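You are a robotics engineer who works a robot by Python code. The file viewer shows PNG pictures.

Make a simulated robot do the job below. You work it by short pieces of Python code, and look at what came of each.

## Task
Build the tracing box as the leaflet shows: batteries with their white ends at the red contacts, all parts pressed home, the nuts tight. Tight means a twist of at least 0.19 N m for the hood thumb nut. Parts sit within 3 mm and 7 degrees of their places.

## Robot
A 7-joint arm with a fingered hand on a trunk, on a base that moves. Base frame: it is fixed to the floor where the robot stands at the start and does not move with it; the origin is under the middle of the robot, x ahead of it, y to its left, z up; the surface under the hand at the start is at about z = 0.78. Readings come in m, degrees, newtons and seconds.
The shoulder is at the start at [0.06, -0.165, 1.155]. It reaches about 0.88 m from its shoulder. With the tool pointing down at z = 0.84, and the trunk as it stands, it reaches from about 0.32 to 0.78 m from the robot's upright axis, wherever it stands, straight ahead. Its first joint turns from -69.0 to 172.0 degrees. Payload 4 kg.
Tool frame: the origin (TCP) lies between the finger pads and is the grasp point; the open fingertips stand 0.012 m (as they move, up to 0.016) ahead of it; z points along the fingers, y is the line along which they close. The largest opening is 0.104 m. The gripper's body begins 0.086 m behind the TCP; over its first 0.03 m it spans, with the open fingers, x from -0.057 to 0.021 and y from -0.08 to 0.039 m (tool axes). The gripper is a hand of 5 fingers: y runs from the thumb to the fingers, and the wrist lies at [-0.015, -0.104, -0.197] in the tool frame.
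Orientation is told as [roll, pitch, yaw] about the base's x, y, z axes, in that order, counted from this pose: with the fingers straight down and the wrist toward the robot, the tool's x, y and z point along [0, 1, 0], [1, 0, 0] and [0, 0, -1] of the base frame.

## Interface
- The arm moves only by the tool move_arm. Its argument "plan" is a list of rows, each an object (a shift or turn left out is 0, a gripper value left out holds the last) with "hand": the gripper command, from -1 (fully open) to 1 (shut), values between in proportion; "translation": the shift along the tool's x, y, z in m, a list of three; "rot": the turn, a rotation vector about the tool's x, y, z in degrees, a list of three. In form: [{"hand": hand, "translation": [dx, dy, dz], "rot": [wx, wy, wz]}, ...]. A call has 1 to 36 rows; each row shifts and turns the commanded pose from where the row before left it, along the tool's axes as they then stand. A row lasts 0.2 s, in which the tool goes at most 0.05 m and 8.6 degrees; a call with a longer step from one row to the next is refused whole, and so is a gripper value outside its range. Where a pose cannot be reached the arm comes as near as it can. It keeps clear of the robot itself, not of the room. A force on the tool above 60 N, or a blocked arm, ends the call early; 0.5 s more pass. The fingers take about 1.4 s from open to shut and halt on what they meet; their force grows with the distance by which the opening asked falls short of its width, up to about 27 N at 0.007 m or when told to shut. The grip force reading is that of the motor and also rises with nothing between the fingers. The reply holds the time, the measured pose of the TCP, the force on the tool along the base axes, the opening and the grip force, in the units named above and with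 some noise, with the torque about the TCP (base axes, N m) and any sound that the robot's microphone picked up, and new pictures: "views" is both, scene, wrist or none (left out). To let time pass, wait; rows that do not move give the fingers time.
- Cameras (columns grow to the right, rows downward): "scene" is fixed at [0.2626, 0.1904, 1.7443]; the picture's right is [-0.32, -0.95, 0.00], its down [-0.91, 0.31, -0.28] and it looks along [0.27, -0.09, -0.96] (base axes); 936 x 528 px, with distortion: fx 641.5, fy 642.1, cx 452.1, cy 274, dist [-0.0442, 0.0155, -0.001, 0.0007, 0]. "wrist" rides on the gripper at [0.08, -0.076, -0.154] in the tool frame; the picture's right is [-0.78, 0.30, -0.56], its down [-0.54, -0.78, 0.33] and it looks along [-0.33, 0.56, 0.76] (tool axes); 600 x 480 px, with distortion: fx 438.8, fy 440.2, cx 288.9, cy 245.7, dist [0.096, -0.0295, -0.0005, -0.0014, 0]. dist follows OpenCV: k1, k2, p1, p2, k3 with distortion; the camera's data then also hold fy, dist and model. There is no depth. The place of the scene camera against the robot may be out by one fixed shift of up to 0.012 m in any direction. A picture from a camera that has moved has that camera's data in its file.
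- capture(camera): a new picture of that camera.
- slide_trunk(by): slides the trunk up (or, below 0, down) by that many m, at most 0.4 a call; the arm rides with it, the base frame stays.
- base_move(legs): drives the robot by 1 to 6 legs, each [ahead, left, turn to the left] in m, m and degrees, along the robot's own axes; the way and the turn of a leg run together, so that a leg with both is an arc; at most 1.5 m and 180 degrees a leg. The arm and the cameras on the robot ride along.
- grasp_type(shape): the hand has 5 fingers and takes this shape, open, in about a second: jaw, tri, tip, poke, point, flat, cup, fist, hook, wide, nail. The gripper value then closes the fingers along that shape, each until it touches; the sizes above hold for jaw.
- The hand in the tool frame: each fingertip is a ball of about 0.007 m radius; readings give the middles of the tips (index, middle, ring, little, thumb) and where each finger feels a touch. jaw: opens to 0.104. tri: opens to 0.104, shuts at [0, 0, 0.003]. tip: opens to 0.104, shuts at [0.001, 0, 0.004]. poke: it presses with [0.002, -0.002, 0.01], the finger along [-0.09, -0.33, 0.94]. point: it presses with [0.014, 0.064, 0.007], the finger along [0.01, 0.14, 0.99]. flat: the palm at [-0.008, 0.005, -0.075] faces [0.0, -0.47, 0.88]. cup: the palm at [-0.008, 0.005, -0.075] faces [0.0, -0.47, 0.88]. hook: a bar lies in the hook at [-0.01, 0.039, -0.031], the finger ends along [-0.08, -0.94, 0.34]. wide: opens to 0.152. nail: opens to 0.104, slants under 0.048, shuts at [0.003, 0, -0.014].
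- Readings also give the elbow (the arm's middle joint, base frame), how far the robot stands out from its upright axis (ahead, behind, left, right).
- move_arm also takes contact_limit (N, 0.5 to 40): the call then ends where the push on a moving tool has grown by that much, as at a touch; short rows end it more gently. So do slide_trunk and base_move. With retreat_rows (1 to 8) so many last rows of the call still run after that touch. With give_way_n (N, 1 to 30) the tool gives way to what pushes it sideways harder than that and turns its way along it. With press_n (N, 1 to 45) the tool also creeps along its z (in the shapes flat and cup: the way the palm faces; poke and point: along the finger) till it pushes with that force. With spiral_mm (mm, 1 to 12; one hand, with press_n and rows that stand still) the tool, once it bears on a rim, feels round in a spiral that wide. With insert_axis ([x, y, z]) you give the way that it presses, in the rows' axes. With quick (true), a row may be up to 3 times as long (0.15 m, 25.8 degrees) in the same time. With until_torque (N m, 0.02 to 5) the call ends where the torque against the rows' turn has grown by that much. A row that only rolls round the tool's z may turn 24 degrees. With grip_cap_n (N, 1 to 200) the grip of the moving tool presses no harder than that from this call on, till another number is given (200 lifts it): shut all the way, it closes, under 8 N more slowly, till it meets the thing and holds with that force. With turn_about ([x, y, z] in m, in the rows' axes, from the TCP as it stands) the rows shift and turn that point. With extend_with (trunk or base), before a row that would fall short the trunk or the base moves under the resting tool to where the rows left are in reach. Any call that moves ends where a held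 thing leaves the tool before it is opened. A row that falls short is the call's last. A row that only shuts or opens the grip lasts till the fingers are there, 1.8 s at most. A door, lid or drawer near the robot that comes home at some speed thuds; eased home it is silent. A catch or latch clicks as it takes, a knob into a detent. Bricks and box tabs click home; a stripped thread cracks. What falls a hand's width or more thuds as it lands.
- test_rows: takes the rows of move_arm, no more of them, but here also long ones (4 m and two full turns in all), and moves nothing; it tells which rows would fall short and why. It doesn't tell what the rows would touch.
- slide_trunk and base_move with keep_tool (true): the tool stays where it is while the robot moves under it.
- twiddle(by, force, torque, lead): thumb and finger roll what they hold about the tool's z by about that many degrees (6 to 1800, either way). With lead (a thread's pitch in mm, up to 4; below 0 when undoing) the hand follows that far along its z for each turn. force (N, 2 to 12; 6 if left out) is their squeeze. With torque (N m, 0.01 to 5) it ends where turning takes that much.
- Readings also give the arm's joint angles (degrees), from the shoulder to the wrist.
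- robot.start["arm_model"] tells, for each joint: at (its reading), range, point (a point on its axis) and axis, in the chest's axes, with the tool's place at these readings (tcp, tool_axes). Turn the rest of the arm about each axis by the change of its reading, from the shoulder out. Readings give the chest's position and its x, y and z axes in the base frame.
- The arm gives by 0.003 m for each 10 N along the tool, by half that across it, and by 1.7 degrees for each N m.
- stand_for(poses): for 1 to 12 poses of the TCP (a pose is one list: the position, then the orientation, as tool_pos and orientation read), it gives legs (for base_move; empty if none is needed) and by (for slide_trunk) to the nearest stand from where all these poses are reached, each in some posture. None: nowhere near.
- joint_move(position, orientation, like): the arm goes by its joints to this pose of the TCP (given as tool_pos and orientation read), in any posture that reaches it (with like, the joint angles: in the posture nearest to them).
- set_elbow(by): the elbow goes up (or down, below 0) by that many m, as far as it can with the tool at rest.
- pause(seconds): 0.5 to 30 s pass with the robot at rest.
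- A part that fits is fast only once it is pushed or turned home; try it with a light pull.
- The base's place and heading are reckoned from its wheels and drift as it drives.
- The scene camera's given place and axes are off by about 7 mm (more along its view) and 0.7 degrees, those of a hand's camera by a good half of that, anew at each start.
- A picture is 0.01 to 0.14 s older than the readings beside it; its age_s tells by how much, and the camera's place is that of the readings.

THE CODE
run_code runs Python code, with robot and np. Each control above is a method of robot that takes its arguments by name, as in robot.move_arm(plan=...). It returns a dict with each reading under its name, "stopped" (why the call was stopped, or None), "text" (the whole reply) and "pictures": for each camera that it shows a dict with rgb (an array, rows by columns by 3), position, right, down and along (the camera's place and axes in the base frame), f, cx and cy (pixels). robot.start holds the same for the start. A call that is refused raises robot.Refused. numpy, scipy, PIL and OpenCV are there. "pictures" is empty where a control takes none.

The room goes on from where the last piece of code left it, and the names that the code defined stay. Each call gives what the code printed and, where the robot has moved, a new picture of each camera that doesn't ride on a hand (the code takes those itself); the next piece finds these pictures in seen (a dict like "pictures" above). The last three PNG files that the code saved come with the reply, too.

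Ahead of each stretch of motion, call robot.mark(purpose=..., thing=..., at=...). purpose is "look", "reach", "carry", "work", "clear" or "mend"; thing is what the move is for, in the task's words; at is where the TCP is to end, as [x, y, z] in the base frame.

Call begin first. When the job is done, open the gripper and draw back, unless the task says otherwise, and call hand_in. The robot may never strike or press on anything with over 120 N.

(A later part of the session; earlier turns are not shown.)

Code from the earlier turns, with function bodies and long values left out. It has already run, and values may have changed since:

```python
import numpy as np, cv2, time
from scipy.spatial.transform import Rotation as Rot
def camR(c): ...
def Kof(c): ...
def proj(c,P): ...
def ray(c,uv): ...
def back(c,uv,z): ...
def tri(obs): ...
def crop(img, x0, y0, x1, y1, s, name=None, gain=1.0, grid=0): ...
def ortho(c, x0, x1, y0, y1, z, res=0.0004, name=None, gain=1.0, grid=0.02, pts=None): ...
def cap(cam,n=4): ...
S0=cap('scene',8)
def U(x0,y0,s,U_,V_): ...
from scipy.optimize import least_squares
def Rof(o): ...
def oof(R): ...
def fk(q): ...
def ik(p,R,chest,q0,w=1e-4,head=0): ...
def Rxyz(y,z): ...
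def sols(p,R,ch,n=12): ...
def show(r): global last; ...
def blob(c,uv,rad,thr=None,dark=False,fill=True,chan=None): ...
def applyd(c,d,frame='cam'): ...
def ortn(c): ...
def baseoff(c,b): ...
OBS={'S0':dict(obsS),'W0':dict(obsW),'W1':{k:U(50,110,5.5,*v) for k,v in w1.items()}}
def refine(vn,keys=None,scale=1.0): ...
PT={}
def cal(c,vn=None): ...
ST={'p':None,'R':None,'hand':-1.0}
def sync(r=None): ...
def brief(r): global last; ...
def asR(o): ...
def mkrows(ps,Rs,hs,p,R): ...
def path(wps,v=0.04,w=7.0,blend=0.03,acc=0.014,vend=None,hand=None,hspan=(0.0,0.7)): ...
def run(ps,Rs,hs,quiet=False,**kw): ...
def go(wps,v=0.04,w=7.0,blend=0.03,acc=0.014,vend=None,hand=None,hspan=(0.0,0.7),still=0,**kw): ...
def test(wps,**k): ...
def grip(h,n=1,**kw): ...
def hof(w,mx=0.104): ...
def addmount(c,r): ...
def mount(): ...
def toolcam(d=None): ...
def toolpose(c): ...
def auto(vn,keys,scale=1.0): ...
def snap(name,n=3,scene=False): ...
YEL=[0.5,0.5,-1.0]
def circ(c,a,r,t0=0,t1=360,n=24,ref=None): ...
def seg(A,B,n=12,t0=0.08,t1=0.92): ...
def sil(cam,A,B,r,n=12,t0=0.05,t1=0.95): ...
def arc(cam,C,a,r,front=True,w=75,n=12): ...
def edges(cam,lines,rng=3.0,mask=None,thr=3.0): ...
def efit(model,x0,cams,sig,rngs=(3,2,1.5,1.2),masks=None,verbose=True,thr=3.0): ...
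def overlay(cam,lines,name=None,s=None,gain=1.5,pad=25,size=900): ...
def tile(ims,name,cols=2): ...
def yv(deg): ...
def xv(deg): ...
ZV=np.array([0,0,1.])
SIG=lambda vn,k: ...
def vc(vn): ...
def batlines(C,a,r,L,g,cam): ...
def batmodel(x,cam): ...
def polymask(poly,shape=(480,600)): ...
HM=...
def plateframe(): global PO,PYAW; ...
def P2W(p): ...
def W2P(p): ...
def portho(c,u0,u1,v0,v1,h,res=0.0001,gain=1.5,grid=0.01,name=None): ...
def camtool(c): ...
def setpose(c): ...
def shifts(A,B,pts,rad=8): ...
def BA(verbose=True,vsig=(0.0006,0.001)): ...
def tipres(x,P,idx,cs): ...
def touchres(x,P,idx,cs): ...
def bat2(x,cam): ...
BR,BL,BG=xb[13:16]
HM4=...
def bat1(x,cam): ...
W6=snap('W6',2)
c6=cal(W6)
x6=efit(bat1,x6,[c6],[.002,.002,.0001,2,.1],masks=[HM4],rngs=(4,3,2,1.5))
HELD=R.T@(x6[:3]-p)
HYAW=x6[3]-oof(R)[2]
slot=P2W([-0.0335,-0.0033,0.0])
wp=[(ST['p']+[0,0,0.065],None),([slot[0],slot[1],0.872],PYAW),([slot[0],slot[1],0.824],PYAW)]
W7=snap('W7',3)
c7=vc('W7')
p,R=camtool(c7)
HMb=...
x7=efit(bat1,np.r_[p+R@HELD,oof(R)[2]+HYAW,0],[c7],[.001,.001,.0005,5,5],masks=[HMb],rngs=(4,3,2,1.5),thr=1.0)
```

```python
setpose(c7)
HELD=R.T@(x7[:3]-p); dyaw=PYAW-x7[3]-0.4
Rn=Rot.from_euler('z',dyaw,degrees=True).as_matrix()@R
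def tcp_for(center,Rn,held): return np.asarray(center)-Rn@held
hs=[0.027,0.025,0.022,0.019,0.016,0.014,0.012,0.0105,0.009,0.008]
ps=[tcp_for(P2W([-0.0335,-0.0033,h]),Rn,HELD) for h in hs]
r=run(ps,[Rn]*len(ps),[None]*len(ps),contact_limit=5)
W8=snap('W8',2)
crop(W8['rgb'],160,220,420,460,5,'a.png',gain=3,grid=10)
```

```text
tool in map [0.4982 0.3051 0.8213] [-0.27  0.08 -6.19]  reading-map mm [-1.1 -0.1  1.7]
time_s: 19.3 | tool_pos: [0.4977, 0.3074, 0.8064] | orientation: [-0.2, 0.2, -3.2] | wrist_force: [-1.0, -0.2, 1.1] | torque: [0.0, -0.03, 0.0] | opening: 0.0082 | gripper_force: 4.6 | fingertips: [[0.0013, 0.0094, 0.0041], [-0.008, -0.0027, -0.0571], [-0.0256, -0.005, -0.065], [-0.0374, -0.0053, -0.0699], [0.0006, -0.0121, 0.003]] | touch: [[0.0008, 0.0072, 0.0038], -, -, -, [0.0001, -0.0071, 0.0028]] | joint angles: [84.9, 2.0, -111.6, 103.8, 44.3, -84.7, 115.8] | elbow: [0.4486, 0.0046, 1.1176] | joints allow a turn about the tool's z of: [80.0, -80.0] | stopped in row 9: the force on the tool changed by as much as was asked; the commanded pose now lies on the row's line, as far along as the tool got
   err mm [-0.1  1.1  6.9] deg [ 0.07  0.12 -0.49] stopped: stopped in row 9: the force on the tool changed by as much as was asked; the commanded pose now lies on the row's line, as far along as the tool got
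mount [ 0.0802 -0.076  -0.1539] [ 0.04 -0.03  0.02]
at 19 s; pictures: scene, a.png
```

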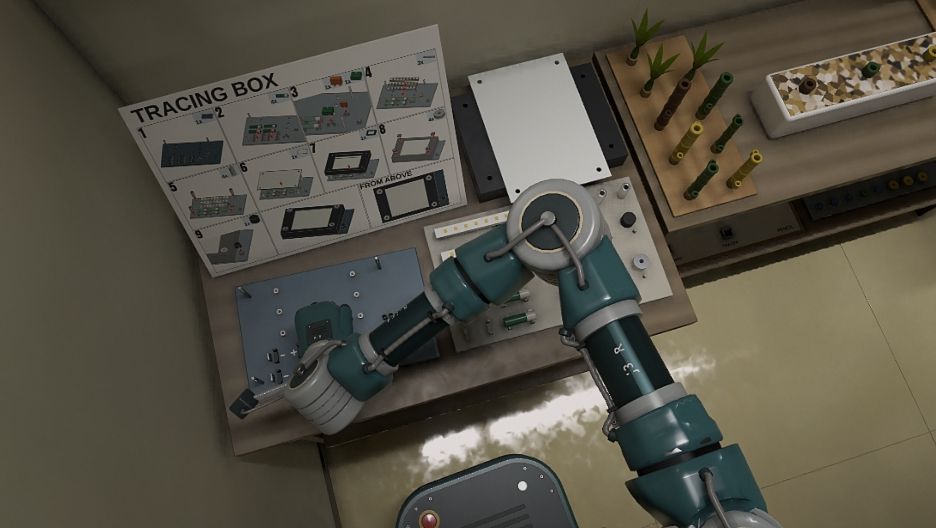

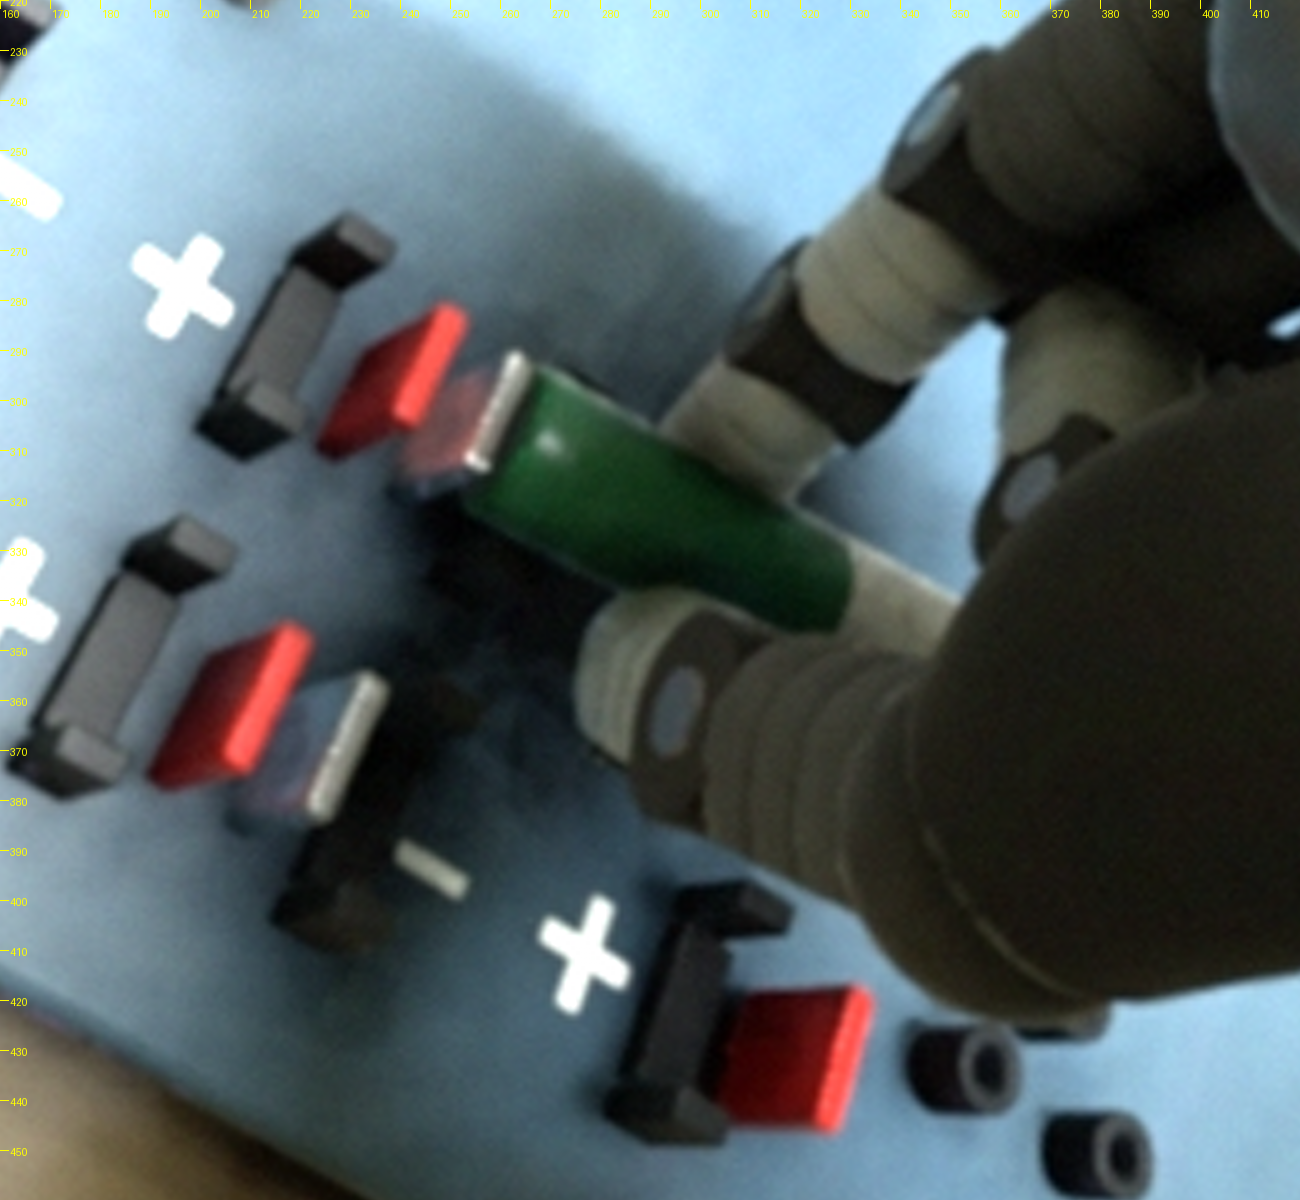

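```python
lib6=r'''
PK={}
def plate_pts():
    for k in PT:
        if k[0] in 'LRpmOGt' or k in('cFL','cFR','cNL'): PK[k]=W2P(PT[k])
def find(c,keys,verbose=False,scale=1.0,tol=0.5):
    o={}
    for k in keys:
        P=P2W(PK[k]) if k in PK else PT[k]
        uv=proj(c,P); d=np.linalg.norm(P-c['position'])
        rad={'t':0.006,'e':0.0045,'f':0.0045}.get(k[0],0.0085)*(0.55 if k=='pot' else 1)*c['f']/d*scale
        if not(rad*0.7<uv[0]<c['rgb'].shape[1]-rad*0.7 and rad*0.7<uv[1]<c['rgb'].shape[0]-rad*0.7): continue
        if c['f']<600 and HM[int(uv[1]),int(uv[0])]: continue
        ch=YEL if k[0] in 'def' else None
        n=blob(c,uv,rad,chan=ch); n=blob(c,n,rad,chan=ch) if n is not None else None
        if n is not None and np.hypot(*(np.array(n)-uv))<rad*tol*2: o[k]=np.array(n)
    return o
def pnp(c,obs,sig=(0.0015,0.0015,0.0008,0.002,0.002,0.004),verbose=True):
    ks=list(obs); P=np.array([P2W(PK[k]) if k in PK else PT[k] for k in ks]); uv=np.array([obs[k] for k in ks]); sig=np.array(sig)
    c0={k:v for k,v in c.items() if k!='rgb'}; piv=camtool(c)[0] if c['f']<600 else P.mean(0)
    def mv(z):
        d=z*sig; o=dict(c0); Rr=Rot.from_rotvec(d[3:]).as_matrix(); o['position']=Rr@(c0['position']-piv)+piv+d[:3]
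        for k in('right','down','along'): o[k]=Rr@c0[k]
        return o
    f=lambda z:np.r_[((proj(mv(z),P)-uv)/0.35).ravel(),z*1.0]
    s=least_squares(f,np.zeros(6),loss='soft_l1',f_scale=1.5); s=least_squares(f,s.x,loss='cauchy',f_scale=2.0)
    o=mv(s.x); e=np.linalg.norm(proj(o,P)-uv,axis=1); o['rgb']=c['rgb']
    if verbose: print('pnp shift mm',(s.x*sig)[:3].round(4)*1000,'deg',np.degrees((s.x*sig)[3:]).round(2),{k:round(float(x),1) for k,x in zip(ks,e)})
    return o
'''
open('lib6.py','w').write(lib6); exec(lib6); plate_pts()
c8=cal(W8); c8=pnp(c8,find(c8,['L1','L2','L3','pF1','pN1','pN2','mF1','mN1','mN2','tNL']))
p,R=camtool(c8); print(p,oof(R))
for hprior in (0.0001,):
  for h in (0.009,0.011,0.013):
    x8=efit(bat1,np.r_[P2W([-0.0335,-0.0033,h]),PYAW,0],[c8],[.002,.002,hprior,2,2],masks=[HMb],rngs=(4,3,2,1.5),thr=1.0)
    print(h,W2P(x8[:3]).round(4),(R.T@(x8[:3]-p)).round(4))
def boxlines(c,size,yaw=None,top_only=False):
    yaw=PYAW if yaw is None else yaw; X=xv(yaw)*size[0]/2;Y=yv(yaw)*size[1]/2;Z=ZV*size[2]/2; c=np.asarray(c); L=[]
    cs=[X+Y,X-Y,-X-Y,-X+Y]
    for i in range(4):
        L.append(seg(c+cs[i]+Z,c+cs[(i+1)%4]+Z,8,0,1))
        if not top_only: L+= [seg(c+cs[i]-Z,c+cs[(i+1)%4]-Z,8,0,1),seg(c+cs[i]-Z,c+cs[i]+Z,5,0,1)]
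    return L
ls=[]
for u in(-0.0335,-0.0655):
    ls+=boxlines(P2W([u,0.0405,0.001]),[0.0215,0.006,0.002],top_only=True)
    for s in(-1,1): ls+=boxlines(P2W([u+s*0.00925,0.0405,0.005]),[0.003,0.006,0.010],top_only=True)
    ls+=boxlines(P2W([u,0.0305,0.00725]),[0.012,0.003,0.0145],top_only=True)
    ls+=boxlines(P2W([u,0.023,0.00725]),[0.012,0.002,0.0145],top_only=True)
overlay(c8,ls+bat1(np.r_[P2W([-0.0335,-0.0033,0.009]),PYAW,0],c8),'a.png',gain=3,size=1500,pad=10)
```

```text
pnp shift mm [0.2 0.3 0.3] deg [-0.03 -0.03  0.01] {'L1': 0.1, 'L2': 0.1, 'L3': 0.0, 'pF1': 0.1, 'pN1': 0.1, 'mF1': 0.2, 'mN1': 0.2, 'mN2': 0.3, 'tNL': 0.2}
[0.4982573  0.30750389 0.80640251] [-0.17208148  0.1417534  -3.17038285]
efit n [41] med px 0.32 [  0.5011   0.3046   0.7981  -4.8496 -10.3733]
0.009 [-0.0303 -0.0045  0.009 ] [-0.0027  0.003   0.0083]
efit n [40] med px 0.34 [  0.5002   0.3054   0.8001  -4.5559 -10.7304]
0.011 [-0.0313 -0.0038  0.011 ] [-0.0019  0.0021  0.0063]
efit n [36] med px 0.23 [  0.4991   0.3043   0.8021  -8.2962 -10.5912]
0.013 [-0.0323 -0.0051  0.013 ] [-0.0032  0.001   0.0043]
at 19 s; pictures: a.png
```

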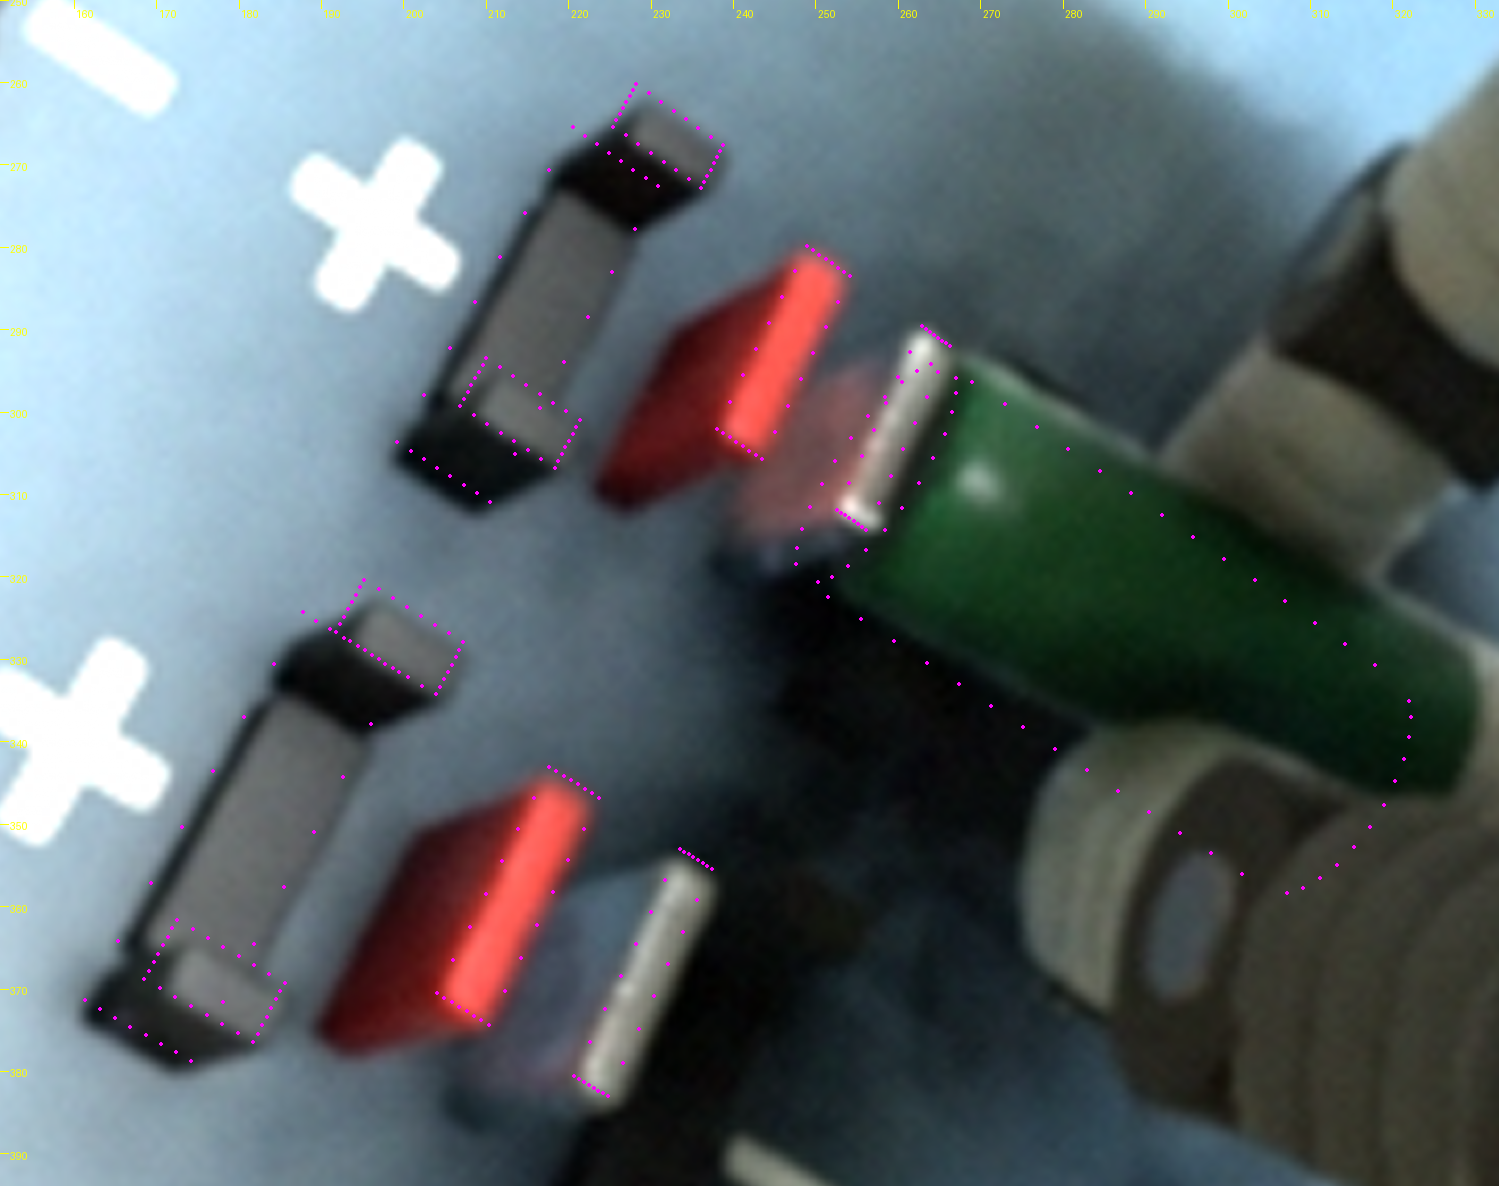

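```python
setpose(c8)
p0=ST['p'].copy()
ps=[p0+yv(PYAW)*0.001,p0+yv(PYAW)*0.002,p0+yv(PYAW)*0.002,p0+yv(PYAW)*0.002]
r=run(ps,[ST['R']]*4,[None]*4,press_n=4)
W9=snap('W9',2)
c9=cal(W9); c9=pnp(c9,find(c9,['L1','L2','L3','pF1','pN1','pN2','mF1','mN1','mN2','tNL']))
p,R=camtool(c9); print(W2P(p),oof(R))
x9=efit(bat1,np.r_[P2W([-0.0335,-0.0033,W2P(p)[2]-0.003]),PYAW,-3],[c9],[.002,.002,.0003,2,6],masks=[HMb],rngs=(4,3,2,1.5),thr=1.0)
print(W2P(x9[:3]).round(4))
overlay(c9,bat1(np.r_[P2W([-0.0335,-0.0033,0.009]),PYAW,0],c9),'a.png',gain=3,size=1200,pad=40)
```

```text
tool in map [0.4983 0.3075 0.8064] [-0.17  0.14 -3.17]  reading-map mm [-0.6 -0.1 -0. ]
time_s: 20.2 | tool_pos: [0.4979, 0.3082, 0.8061] | orientation: [-0.2, 0.1, -3.2] | wrist_force: [-1.8, -1.6, 3.5] | mean force: [-2.08, -1.01, 4.07] | torque: [0.0, 0.03, 0.02] | opening: 0.0083 | gripper_force: 4.7 | fingertips: [[0.0015, 0.0083, 0.0029], [-0.008, -0.0027, -0.0571], [-0.0256, -0.005, -0.065], [-0.0374, -0.0053, -0.0699], [0.0006, -0.0121, 0.003]] | touch: [[0.0009, 0.0076, 0.0034], -, -, -, [0.0005, -0.0063, 0.0036]] | joint angles: [84.7, 1.9, -111.6, 103.5, 44.2, -84.7, 115.7] | elbow: [0.4472, 0.0026, 1.118] | joints allow a turn about the tool's z of: [80.0, -80.0]
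   err mm [-0.6 -1.3 -0.3] deg [-0.03 -0.04 -0.03] stopped: None
mount [ 0.0789 -0.0749 -0.1539] [ 0.03  0.04 -0.07]
pnp shift mm [-0.7  1.2 -0.3] deg [ 0.05 -0.02 -0.05] {'L1': 0.1, 'L2': 0.1, 'L3': 0.1, 'pF1': 0.1, 'pN1': 0.0, 'mF1': 0.1, 'mN1': 0.1, 'mN2': 0.5, 'tNL': 0.1}
[-0.03327717 -0.00164756  0.01660431] [-0.21245897  0.06267181 -3.19449669]
Traceback (most recent call last):
  File "code32", line 9, in <module>
    x9=efit(bat1,np.r_[P2W([-0.0335,-0.0033,W2P(p)[2]-0.003]),PYAW,-3],[c9],[.002,.002,.0003,2,6],masks=[HMb],rngs=(4,3,2,1.5),thr=1.0)
IndexError: list index out of range
at 20 s; pictures: scene
```

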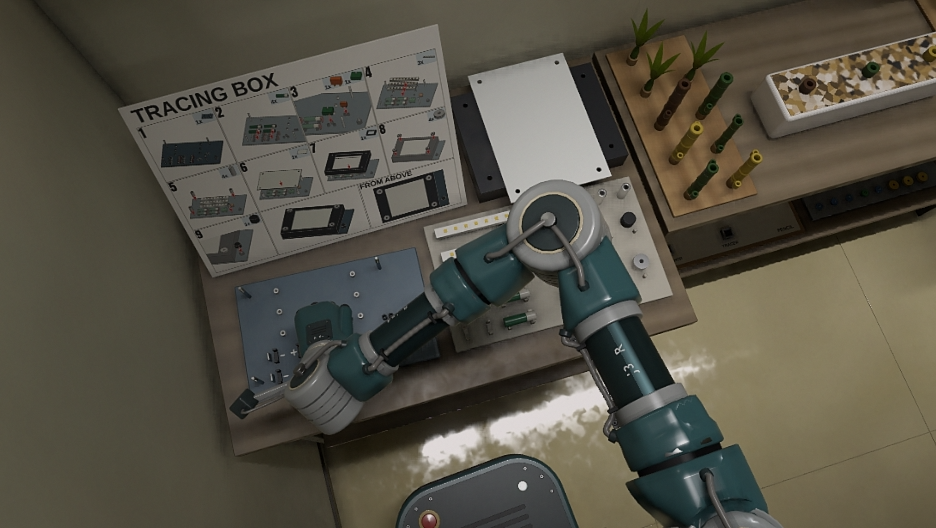

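```python
def batlines(C,a,r,L,g,cam):
    A=C+a*L/2; B=C-a*L/2; Gb=A-a*g
    ls=sil(cam,A,Gb,r,n=14)+[arc(cam,Gb,a,r,w=65)]
    ls.append(arc(cam,A,a,r,front=True,w=70))
    if cam['f']>600: ls.append(arc(cam,B,a,r,front=(cam['position']-B)@a>0,w=60))
    else: ls+= [arc(cam,A,a,r,front=False,w=70)]+sil(cam,Gb,B,r,n=6)
    return ls
x9=efit(bat1,np.r_[P2W([-0.0335,-0.0033,W2P(p)[2]-0.003]),PYAW,-3],[c9],[.002,.002,.0003,4,6],masks=[HMb],rngs=(4,3,2,1.5),thr=1.0)
print(W2P(x9[:3]).round(4))
def gam(c,g=0.5):
    o=dict(c); o['rgb']=255*(np.clip(c['rgb'],0,255)/255)**g; return o
c9b=dict(c9); c9b['rgb']=cap('wrist',8)['rgb']
overlay(gam(c9b),bat1(x9,c9),'a.png',gain=1.8,size=1400,pad=25)
crop(gam(c9b)['rgb'],230,275,370,375,12,'b.png',gain=2.0,grid=10)
```

```text
efit n [46] med px 0.35 [  0.4972   0.3067   0.8062 -12.4052 -18.3422]
[-0.0345 -0.0029  0.0171]
at 20 s; pictures: a.png, b.png
```

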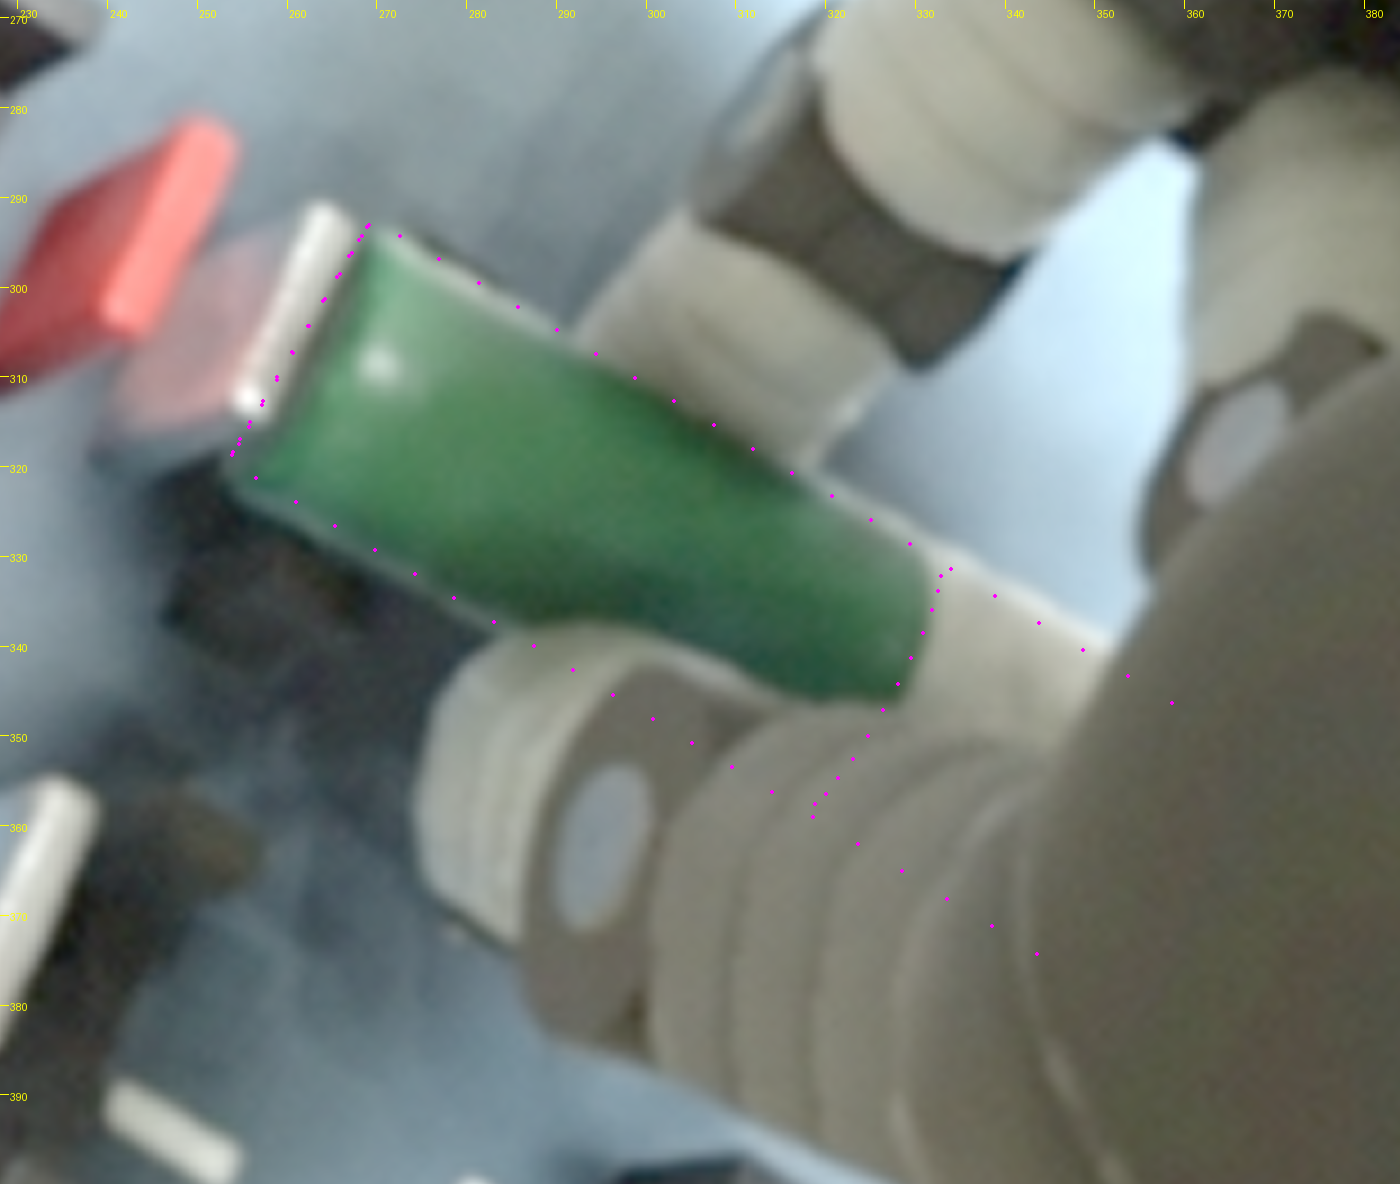

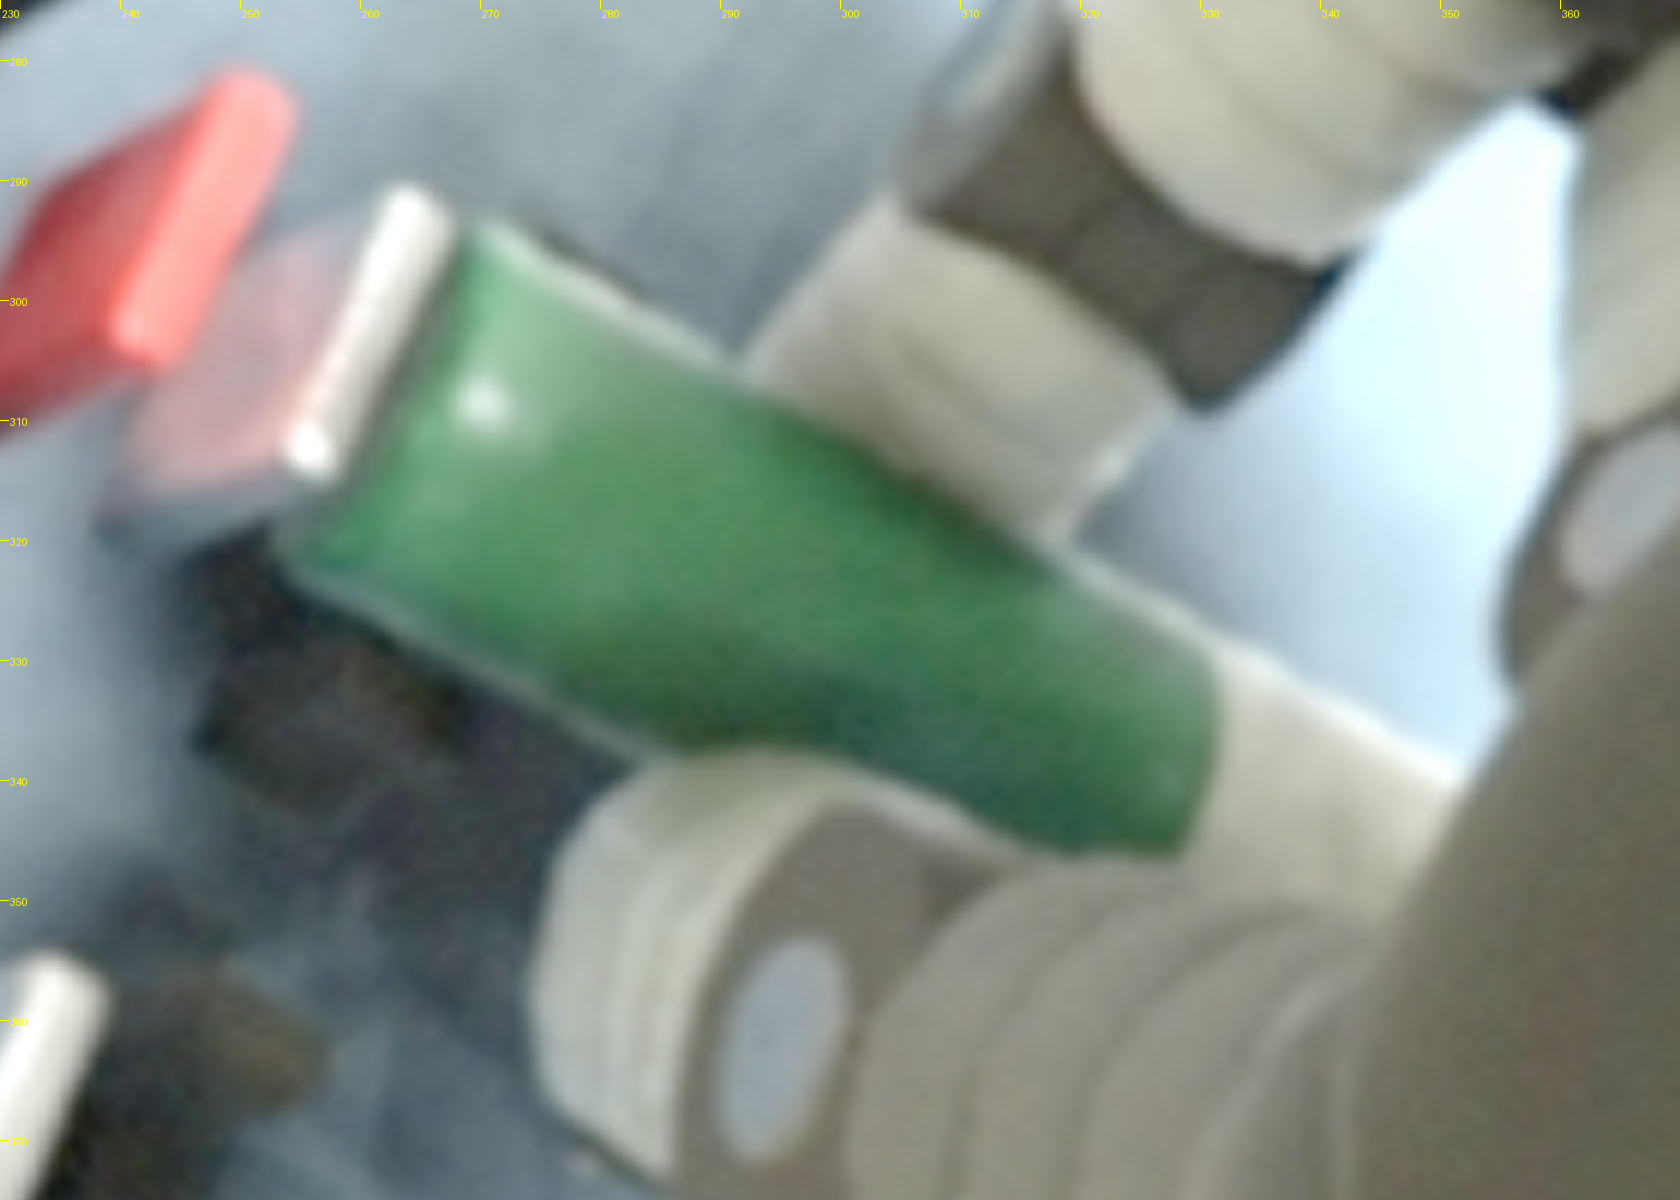

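```python
up=np.array([(272,293.8),(300,310.5),(332,329),(351,339.3)]); lo=np.array([(256,324),(284,338.5)])
def hyp(uL,hL,uR,hR,v0):
    A=P2W([uL,0.0135,hL]);B=P2W([uR,-0.0215,hR]); a=(A-B)/np.linalg.norm(A-B); C=(A+B)/2; C=C+a*(v0-W2P(C)[1])/(a@yv(PYAW))
    return C,a
def dl(L,pts):
    uv=proj(c9,L); t=uv[-1]-uv[0]; t/=np.linalg.norm(t); return (pts-uv[0])@np.array([-t[1],t[0]])
for uR in (-0.0355,-0.0345,-0.0335,-0.0325,-0.0315,-0.0305):
  for hL in (0.009,0.011):
    def f(z):
        C,a=hyp(z[0],hL,uR,z[1],z[2]); s=sil(c9,C+a*BL/2,C-a*BL/2,BR); s.sort(key=lambda l:proj(c9,l)[:,1].mean())
        g=proj(c9,arc(c9,C+a*(BL/2-BG),a,BR,w=80,n=60)); gu=np.interp(335,g[np.argsort(g[:,1]),1],g[np.argsort(g[:,1]),0])
        return np.r_[dl(s[0],up),dl(s[1],lo),gu-331.5]
    s=least_squares(f,[-0.0335,0.014,-0.004],x_scale=0.001)
    C,a=hyp(s.x[0],hL,uR,s.x[1],s.x[2])
    print('uR',uR,'hL',hL,'-> uL,hR,v0',(s.x*1000).round(1),s.fun.round(1),'tool',(R.T@(C-p)*1000).round(1))
```

```text
uR -0.0355 hL 0.009 -> uL,hR,v0 [-31.9  23.6  -3.6] [-1.6 -0.6  0.1 -0.1  1.5  0.5 -0. ] tool [-1.9 -0.5  0.5]
uR -0.0355 hL 0.011 -> uL,hR,v0 [-32.8  23.5  -2.9] [-1.4 -0.4  0.1 -0.1  1.4  0.3 -0. ] tool [-1.2 -0.9 -0.3]
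uR -0.0345 hL 0.009 -> uL,hR,v0 [-31.9  21.7  -3.9] [-1.6 -0.6  0.1 -0.1  1.5  0.5 -0. ] tool [-2.2 -0.   1.3]
uR -0.0345 hL 0.011 -> uL,hR,v0 [-32.8  21.6  -3.1] [-1.4 -0.5  0.1 -0.1  1.3  0.4 -0. ] tool [-1.5 -0.4  0.5]
uR -0.0335 hL 0.009 -> uL,hR,v0 [-31.9  19.8  -4.2] [-1.6 -0.6  0.1 -0.1  1.5  0.6 -0. ] tool [-2.6  0.4  2.2]
uR -0.0335 hL 0.011 -> uL,hR,v0 [-32.8  19.7  -3.5] [-1.4 -0.5  0.1 -0.1  1.3  0.5 -0. ] tool [-1.8  0.   1.4]
uR -0.0325 hL 0.009 -> uL,hR,v0 [-31.9  17.8  -4.5] [-1.6 -0.6  0.1 -0.1  1.4  0.7 -0. ] tool [-2.9  0.9  3.1]
uR -0.0325 hL 0.011 -> uL,hR,v0 [-32.8  17.8  -3.9] [-1.4 -0.5  0.1 -0.1  1.2  0.6 -0. ] tool [-2.2  0.5  2.2]
uR -0.0315 hL 0.009 -> uL,hR,v0 [-31.9  15.9  -5. ] [-1.6 -0.6  0.1 -0.1  1.4  0.8 -0. ] tool [-3.4  1.4  4. ]
uR -0.0315 hL 0.011 -> uL,hR,v0 [-32.9  15.9  -4.3] [-1.4 -0.5  0.1 -0.2  1.2  0.7 -0. ] tool [-2.7  1.   3.1]
uR -0.0305 hL 0.009 -> uL,hR,v0 [-31.9  14.   -5.4] [-1.6 -0.6  0.1 -0.1  1.3  0.9 -0. ] tool [-3.9  1.9  4.9]
uR -0.0305 hL 0.011 -> uL,hR,v0 [-32.9  14.   -4.8] [-1.4 -0.5  0.1 -0.2  1.1  0.8 -0. ] tool [-3.2  1.5  4. ]
at 20 s; pictures: none, as the robot has not moved
```

```python
robot.mark(purpose='mend',thing='battery (white end rides on the clip)',at=[0.4965,0.308,0.801])
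setpose(c9); p0=ST['p'].copy(); Rn=Rot.from_euler('z',-1.5,degrees=True).as_matrix()@ST['R']
d=-0.0016*xv(PYAW)
ps=[p0+ZV*0.003,p0+ZV*0.003+d,p0+ZV*0.001+d,p0-ZV*0.001+d,p0-ZV*0.0025+d,p0-ZV*0.004+d,p0-ZV*0.0055+d]
r=run(ps,[ST['R']]+[Rn]*6,[None]*7,contact_limit=8)
def lookplate(name,keys=('L1','L2','L3','R1','R2','R3','pF1','pN1','pF2','pN2','mF1','mN1','mN2','tNL','tNR','pot'),n=3):
    c=cal(snap(name,n)); c=pnp(c,find(c,keys)); p,R=camtool(c); print('tool in plate mm',(W2P(p)*1000).round(1),oof(R).round(2)); return c
c10=lookplate('W10',('L1','L2','L3','pF1','pN1','pN2','mF1','mN1','mN2','tNL'))
overlay(gam(c10),bat1(np.r_[P2W([-0.0335,-0.0033,0.009]),PYAW,0],c10),'a.png',gain=1.8,size=1200,pad=30)
```

```text
tool in map [0.4985 0.3078 0.8057] [-0.21  0.06 -3.19]  reading-map mm [-0.6  0.4  0.4]
time_s: 21.9 | tool_pos: [0.4968, 0.3082, 0.8009] | orientation: [-0.2, 0.2, -4.3] | wrist_force: [-0.6, 0.2, 2.5] | torque: [0.08, -0.06, 0.03] | opening: 0.0074 | gripper_force: 4.3 | fingertips: [[0.0009, 0.009, 0.0038], [-0.008, -0.0027, -0.0571], [-0.0256, -0.005, -0.065], [-0.0374, -0.0053, -0.0699], [0.002, -0.0112, 0.0015]] | touch: [[0.003, 0.0076, 0.0071], -, -, -, [0.002, -0.0059, -0.0005]] | joint angles: [83.7, 1.6, -111.7, 102.8, 43.8, -85.3, 116.6] | elbow: [0.4485, 0.0077, 1.1089] | joints allow a turn about the tool's z of: [80.0, -90.0]
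   err mm [-0.1  0.2  0.7] deg [0.02 0.14 0.39] stopped: None
mount [ 0.08   -0.0751 -0.1541] [-0.08  0.06  0.2 ]
pnp shift mm [ 0.8  0.8 -0.7] deg [-0.01  0.05  0.08] {'L1': 0.1, 'L2': 0.1, 'L3': 0.2, 'pF1': 0.0, 'pN1': 0.1, 'mF1': 0.1, 'mN1': 0.2, 'mN2': 0.2, 'tNL': 0.1}
tool in plate mm [-33.5  -1.1  11. ] [-0.18  0.2  -4.45]
at 22 s; pictures: scene, a.png
```

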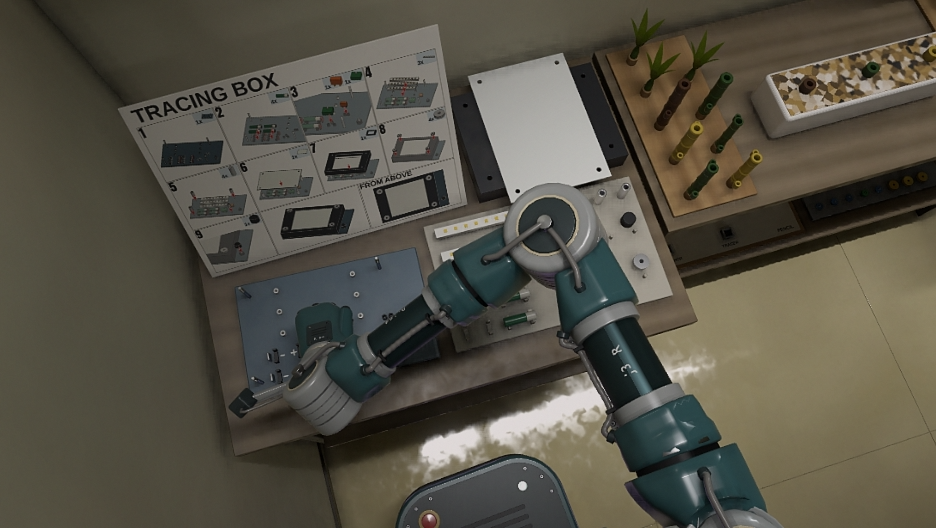

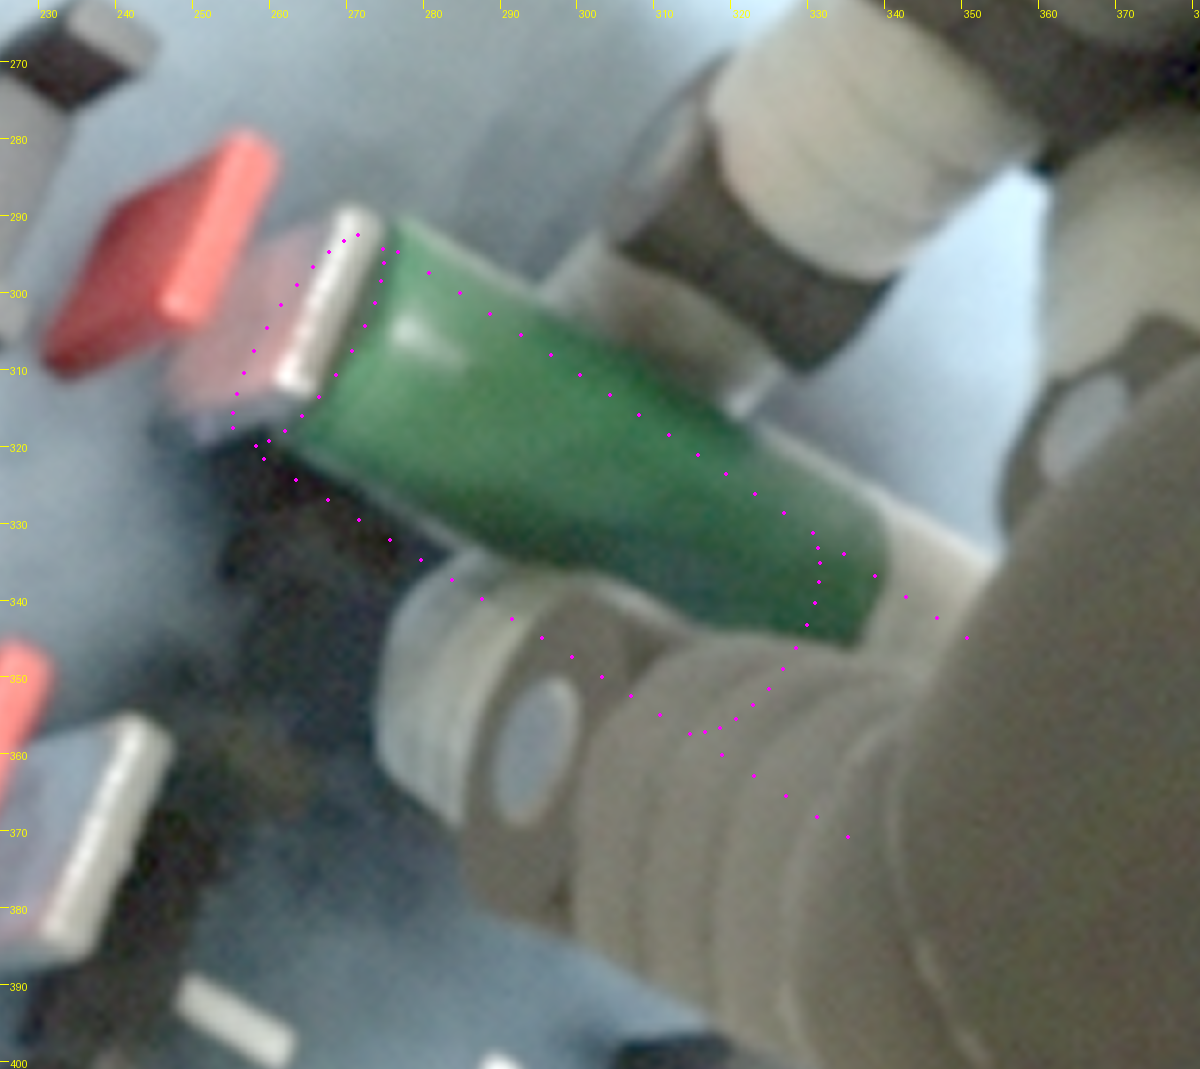

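```python
robot.mark(purpose='mend',thing='battery (let go, to press it home from above)',at=[0.497,0.305,0.835])
setpose(c10); p0=ST['p'].copy()
r=run([p0+ZV*0.001,p0+ZV*0.001],[ST['R']]*2,[hof(0.021),None])
r=go([(p0+ZV*0.034,PYAW)],v=0.02,acc=0.007,still=1)
c11=lookplate('W11',('L1','L2','L3','pF1','pN1','pN2','mF1','mN1','mN2','tNL'),n=6)
overlay(gam(c11,0.6),bat1(np.r_[P2W([-0.0335,-0.0033,0.009]),PYAW,0],c11),'a.png',gain=1.6,size=1400,pad=30)
```

```text
tool in map [0.4983 0.3084 0.8001] [-0.18  0.2  -4.45]  reading-map mm [-1.5 -0.2  0.8]
time_s: 22.8 | tool_pos: [0.4967, 0.3091, 0.8] | orientation: [-0.2, 0.3, -4.3] | wrist_force: [0.9, 0.2, -0.2] | torque: [-0.01, 0.01, 0.0] | opening: 0.0139 | gripper_force: 0.1 | fingertips: [[0.0011, 0.0126, 0.0043], [-0.008, -0.0027, -0.0571], [-0.0254, -0.005, -0.0637], [-0.0359, -0.0058, -0.0685], [0.0011, -0.0158, 0.0029]] | touch: [[0.0042, 0.014, 0.012], -, -, -, -] | joint angles: [83.7, 1.5, -111.6, 102.8, 43.9, -85.4, 116.6] | elbow: [0.4493, 0.0094, 1.1092] | joints allow a turn about the tool's z of: [80.0, -90.0]
   err mm [-1.6  0.7 -1.1] deg [-0.01  0.1   0.15] stopped: None
time_s: 24.4 | tool_pos: [0.4956, 0.3095, 0.8327] | orientation: [-0.1, 0.0, -6.5] | wrist_force: [-0.2, -0.3, -0.3] | torque: [-0.01, -0.02, -0.01] | opening: 0.0226 | gripper_force: 0.1 | fingertips: [[-0.0002, 0.0179, 0.0039], [-0.0092, -0.0045, -0.0481], [-0.025, -0.007, -0.0554], [-0.0361, -0.0078, -0.0617], [0.0006, -0.0198, 0.0023]] | joint angles: [86.9, 1.6, -108.6, 104.9, 47.9, -88.9, 117.4] | elbow: [0.4509, 0.0044, 1.1271] | joints allow a turn about the tool's z of: [80.0, -80.0]
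   err mm [-2.7  1.1 -1.4] deg [-0.1   0.01 -0.17] stopped: None
mount [ 0.0787 -0.0745 -0.1549] [0.01 0.03 0.02]
pnp shift mm [ 0.2  1.5 -0.4] deg [ 0.03  0.03 -0.03] {'L1': 0.2, 'L2': 0.0, 'L3': 0.1, 'pF1': 0.1, 'pN1': 0.1, 'pN2': 0.1, 'mF1': 0.1, 'mN1': 0.2, 'mN2': 0.4, 'tNL': 0.1}
tool in plate mm [-34.8  -0.4  44. ] [-0.08  0.   -6.55]
at 24 s; pictures: scene, a.png
```

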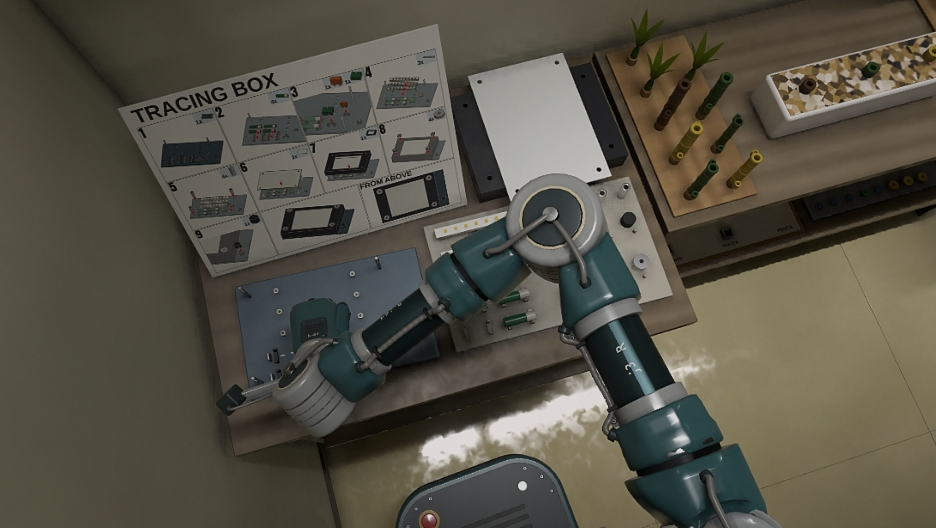

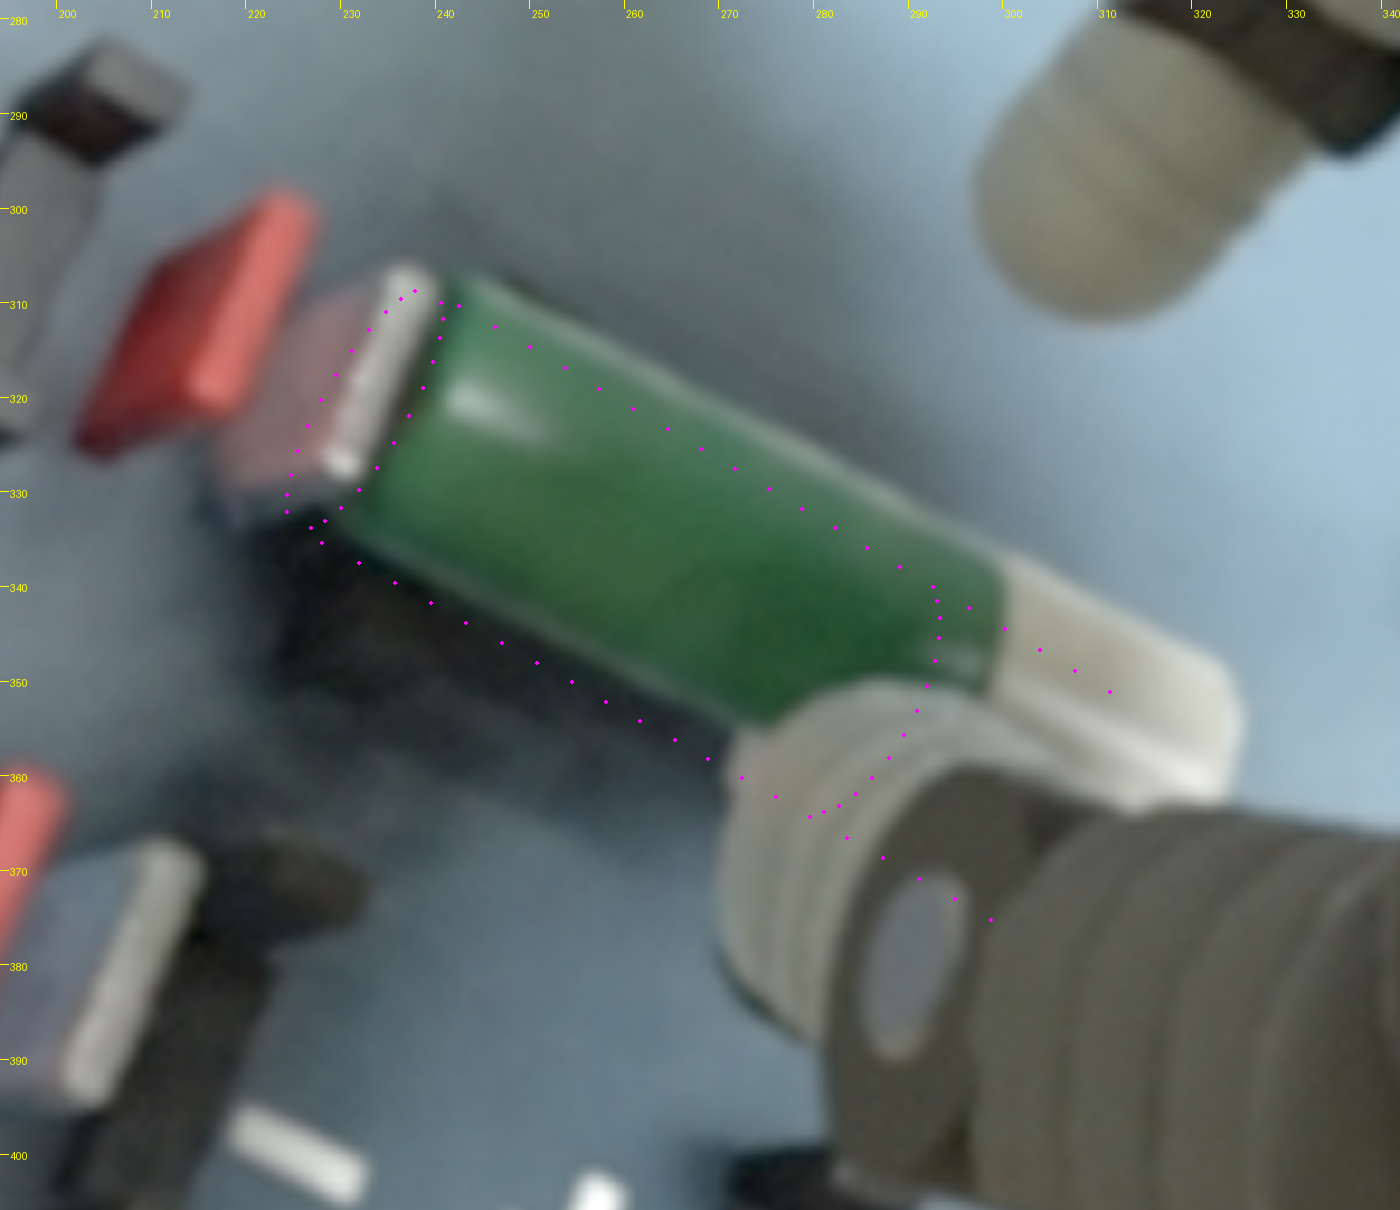

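```python
def batS(x,cam):
    C=P2W([x[0],x[1],x[2]]); a=Rot.from_euler('z',PYAW+x[3],degrees=True).apply(Rot.from_euler('x',x[4],degrees=True).apply([0,1,0]))
    A=C+a*x[6]/2; B=C-a*x[6]/2; Gb=A-a*BG; r=x[5]
    return sil(cam,A,Gb,r,n=14)+[arc(cam,Gb,a,r,w=65),arc(cam,B,a,r,w=65),arc(cam,A,a,r,w=60)]+sil(cam,Gb,B,r,n=6)
HMc=polymask([(600,170),(430,170),(360,210),(310,255),(293,290),(300,315),(325,315),(342,292),(340,325),(350,340),(338,362),(312,361),(298,348),(280,347),(266,358),(262,400),(280,420),(330,440),(370,455),(480,410),(510,480),(600,480)])
x11=efit(batS,[-0.0335,-0.004,0.015,0,-10,0.0071,0.048],[gam(c11,0.6)],[.0003,.002,.004,.5,6,.0003,.0005],masks=[HMc],rngs=(3,2,1.5,1.5),thr=1.0)
ls=batS(x11,c11)+boxlines(P2W([-0.0335,-0.0315,0.00725]),[0.012,0.003,0.0145])
overlay(gam(c11,0.6),ls,'a.png',gain=1.6,size=1400,pad=20)
t=np.radians(x11[4]); print('h left end',x11[2]+np.sin(t)*0.024,'left clip',x11[2]+np.sin(t)*0.0175,'right clip',x11[2]-np.sin(t)*0.0175,'right end',x11[2]-np.sin(t)*0.024)
crop(S0['rgb'],495,285,545,330,20,'b.png',gain=1.3,grid=5)
```

```text
efit n [49] med px 0.14 [-3.7200e-02  1.5000e-03  2.3600e-02  5.7000e-02 -7.1473e+00  7.2000e-03
  4.8200e-02]
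h left end 0.020602493616013778 left clip 0.021411223877709603 right clip 0.025765925286840966 right end 0.02657465554853679
at 24 s; pictures: a.png, b.png
```

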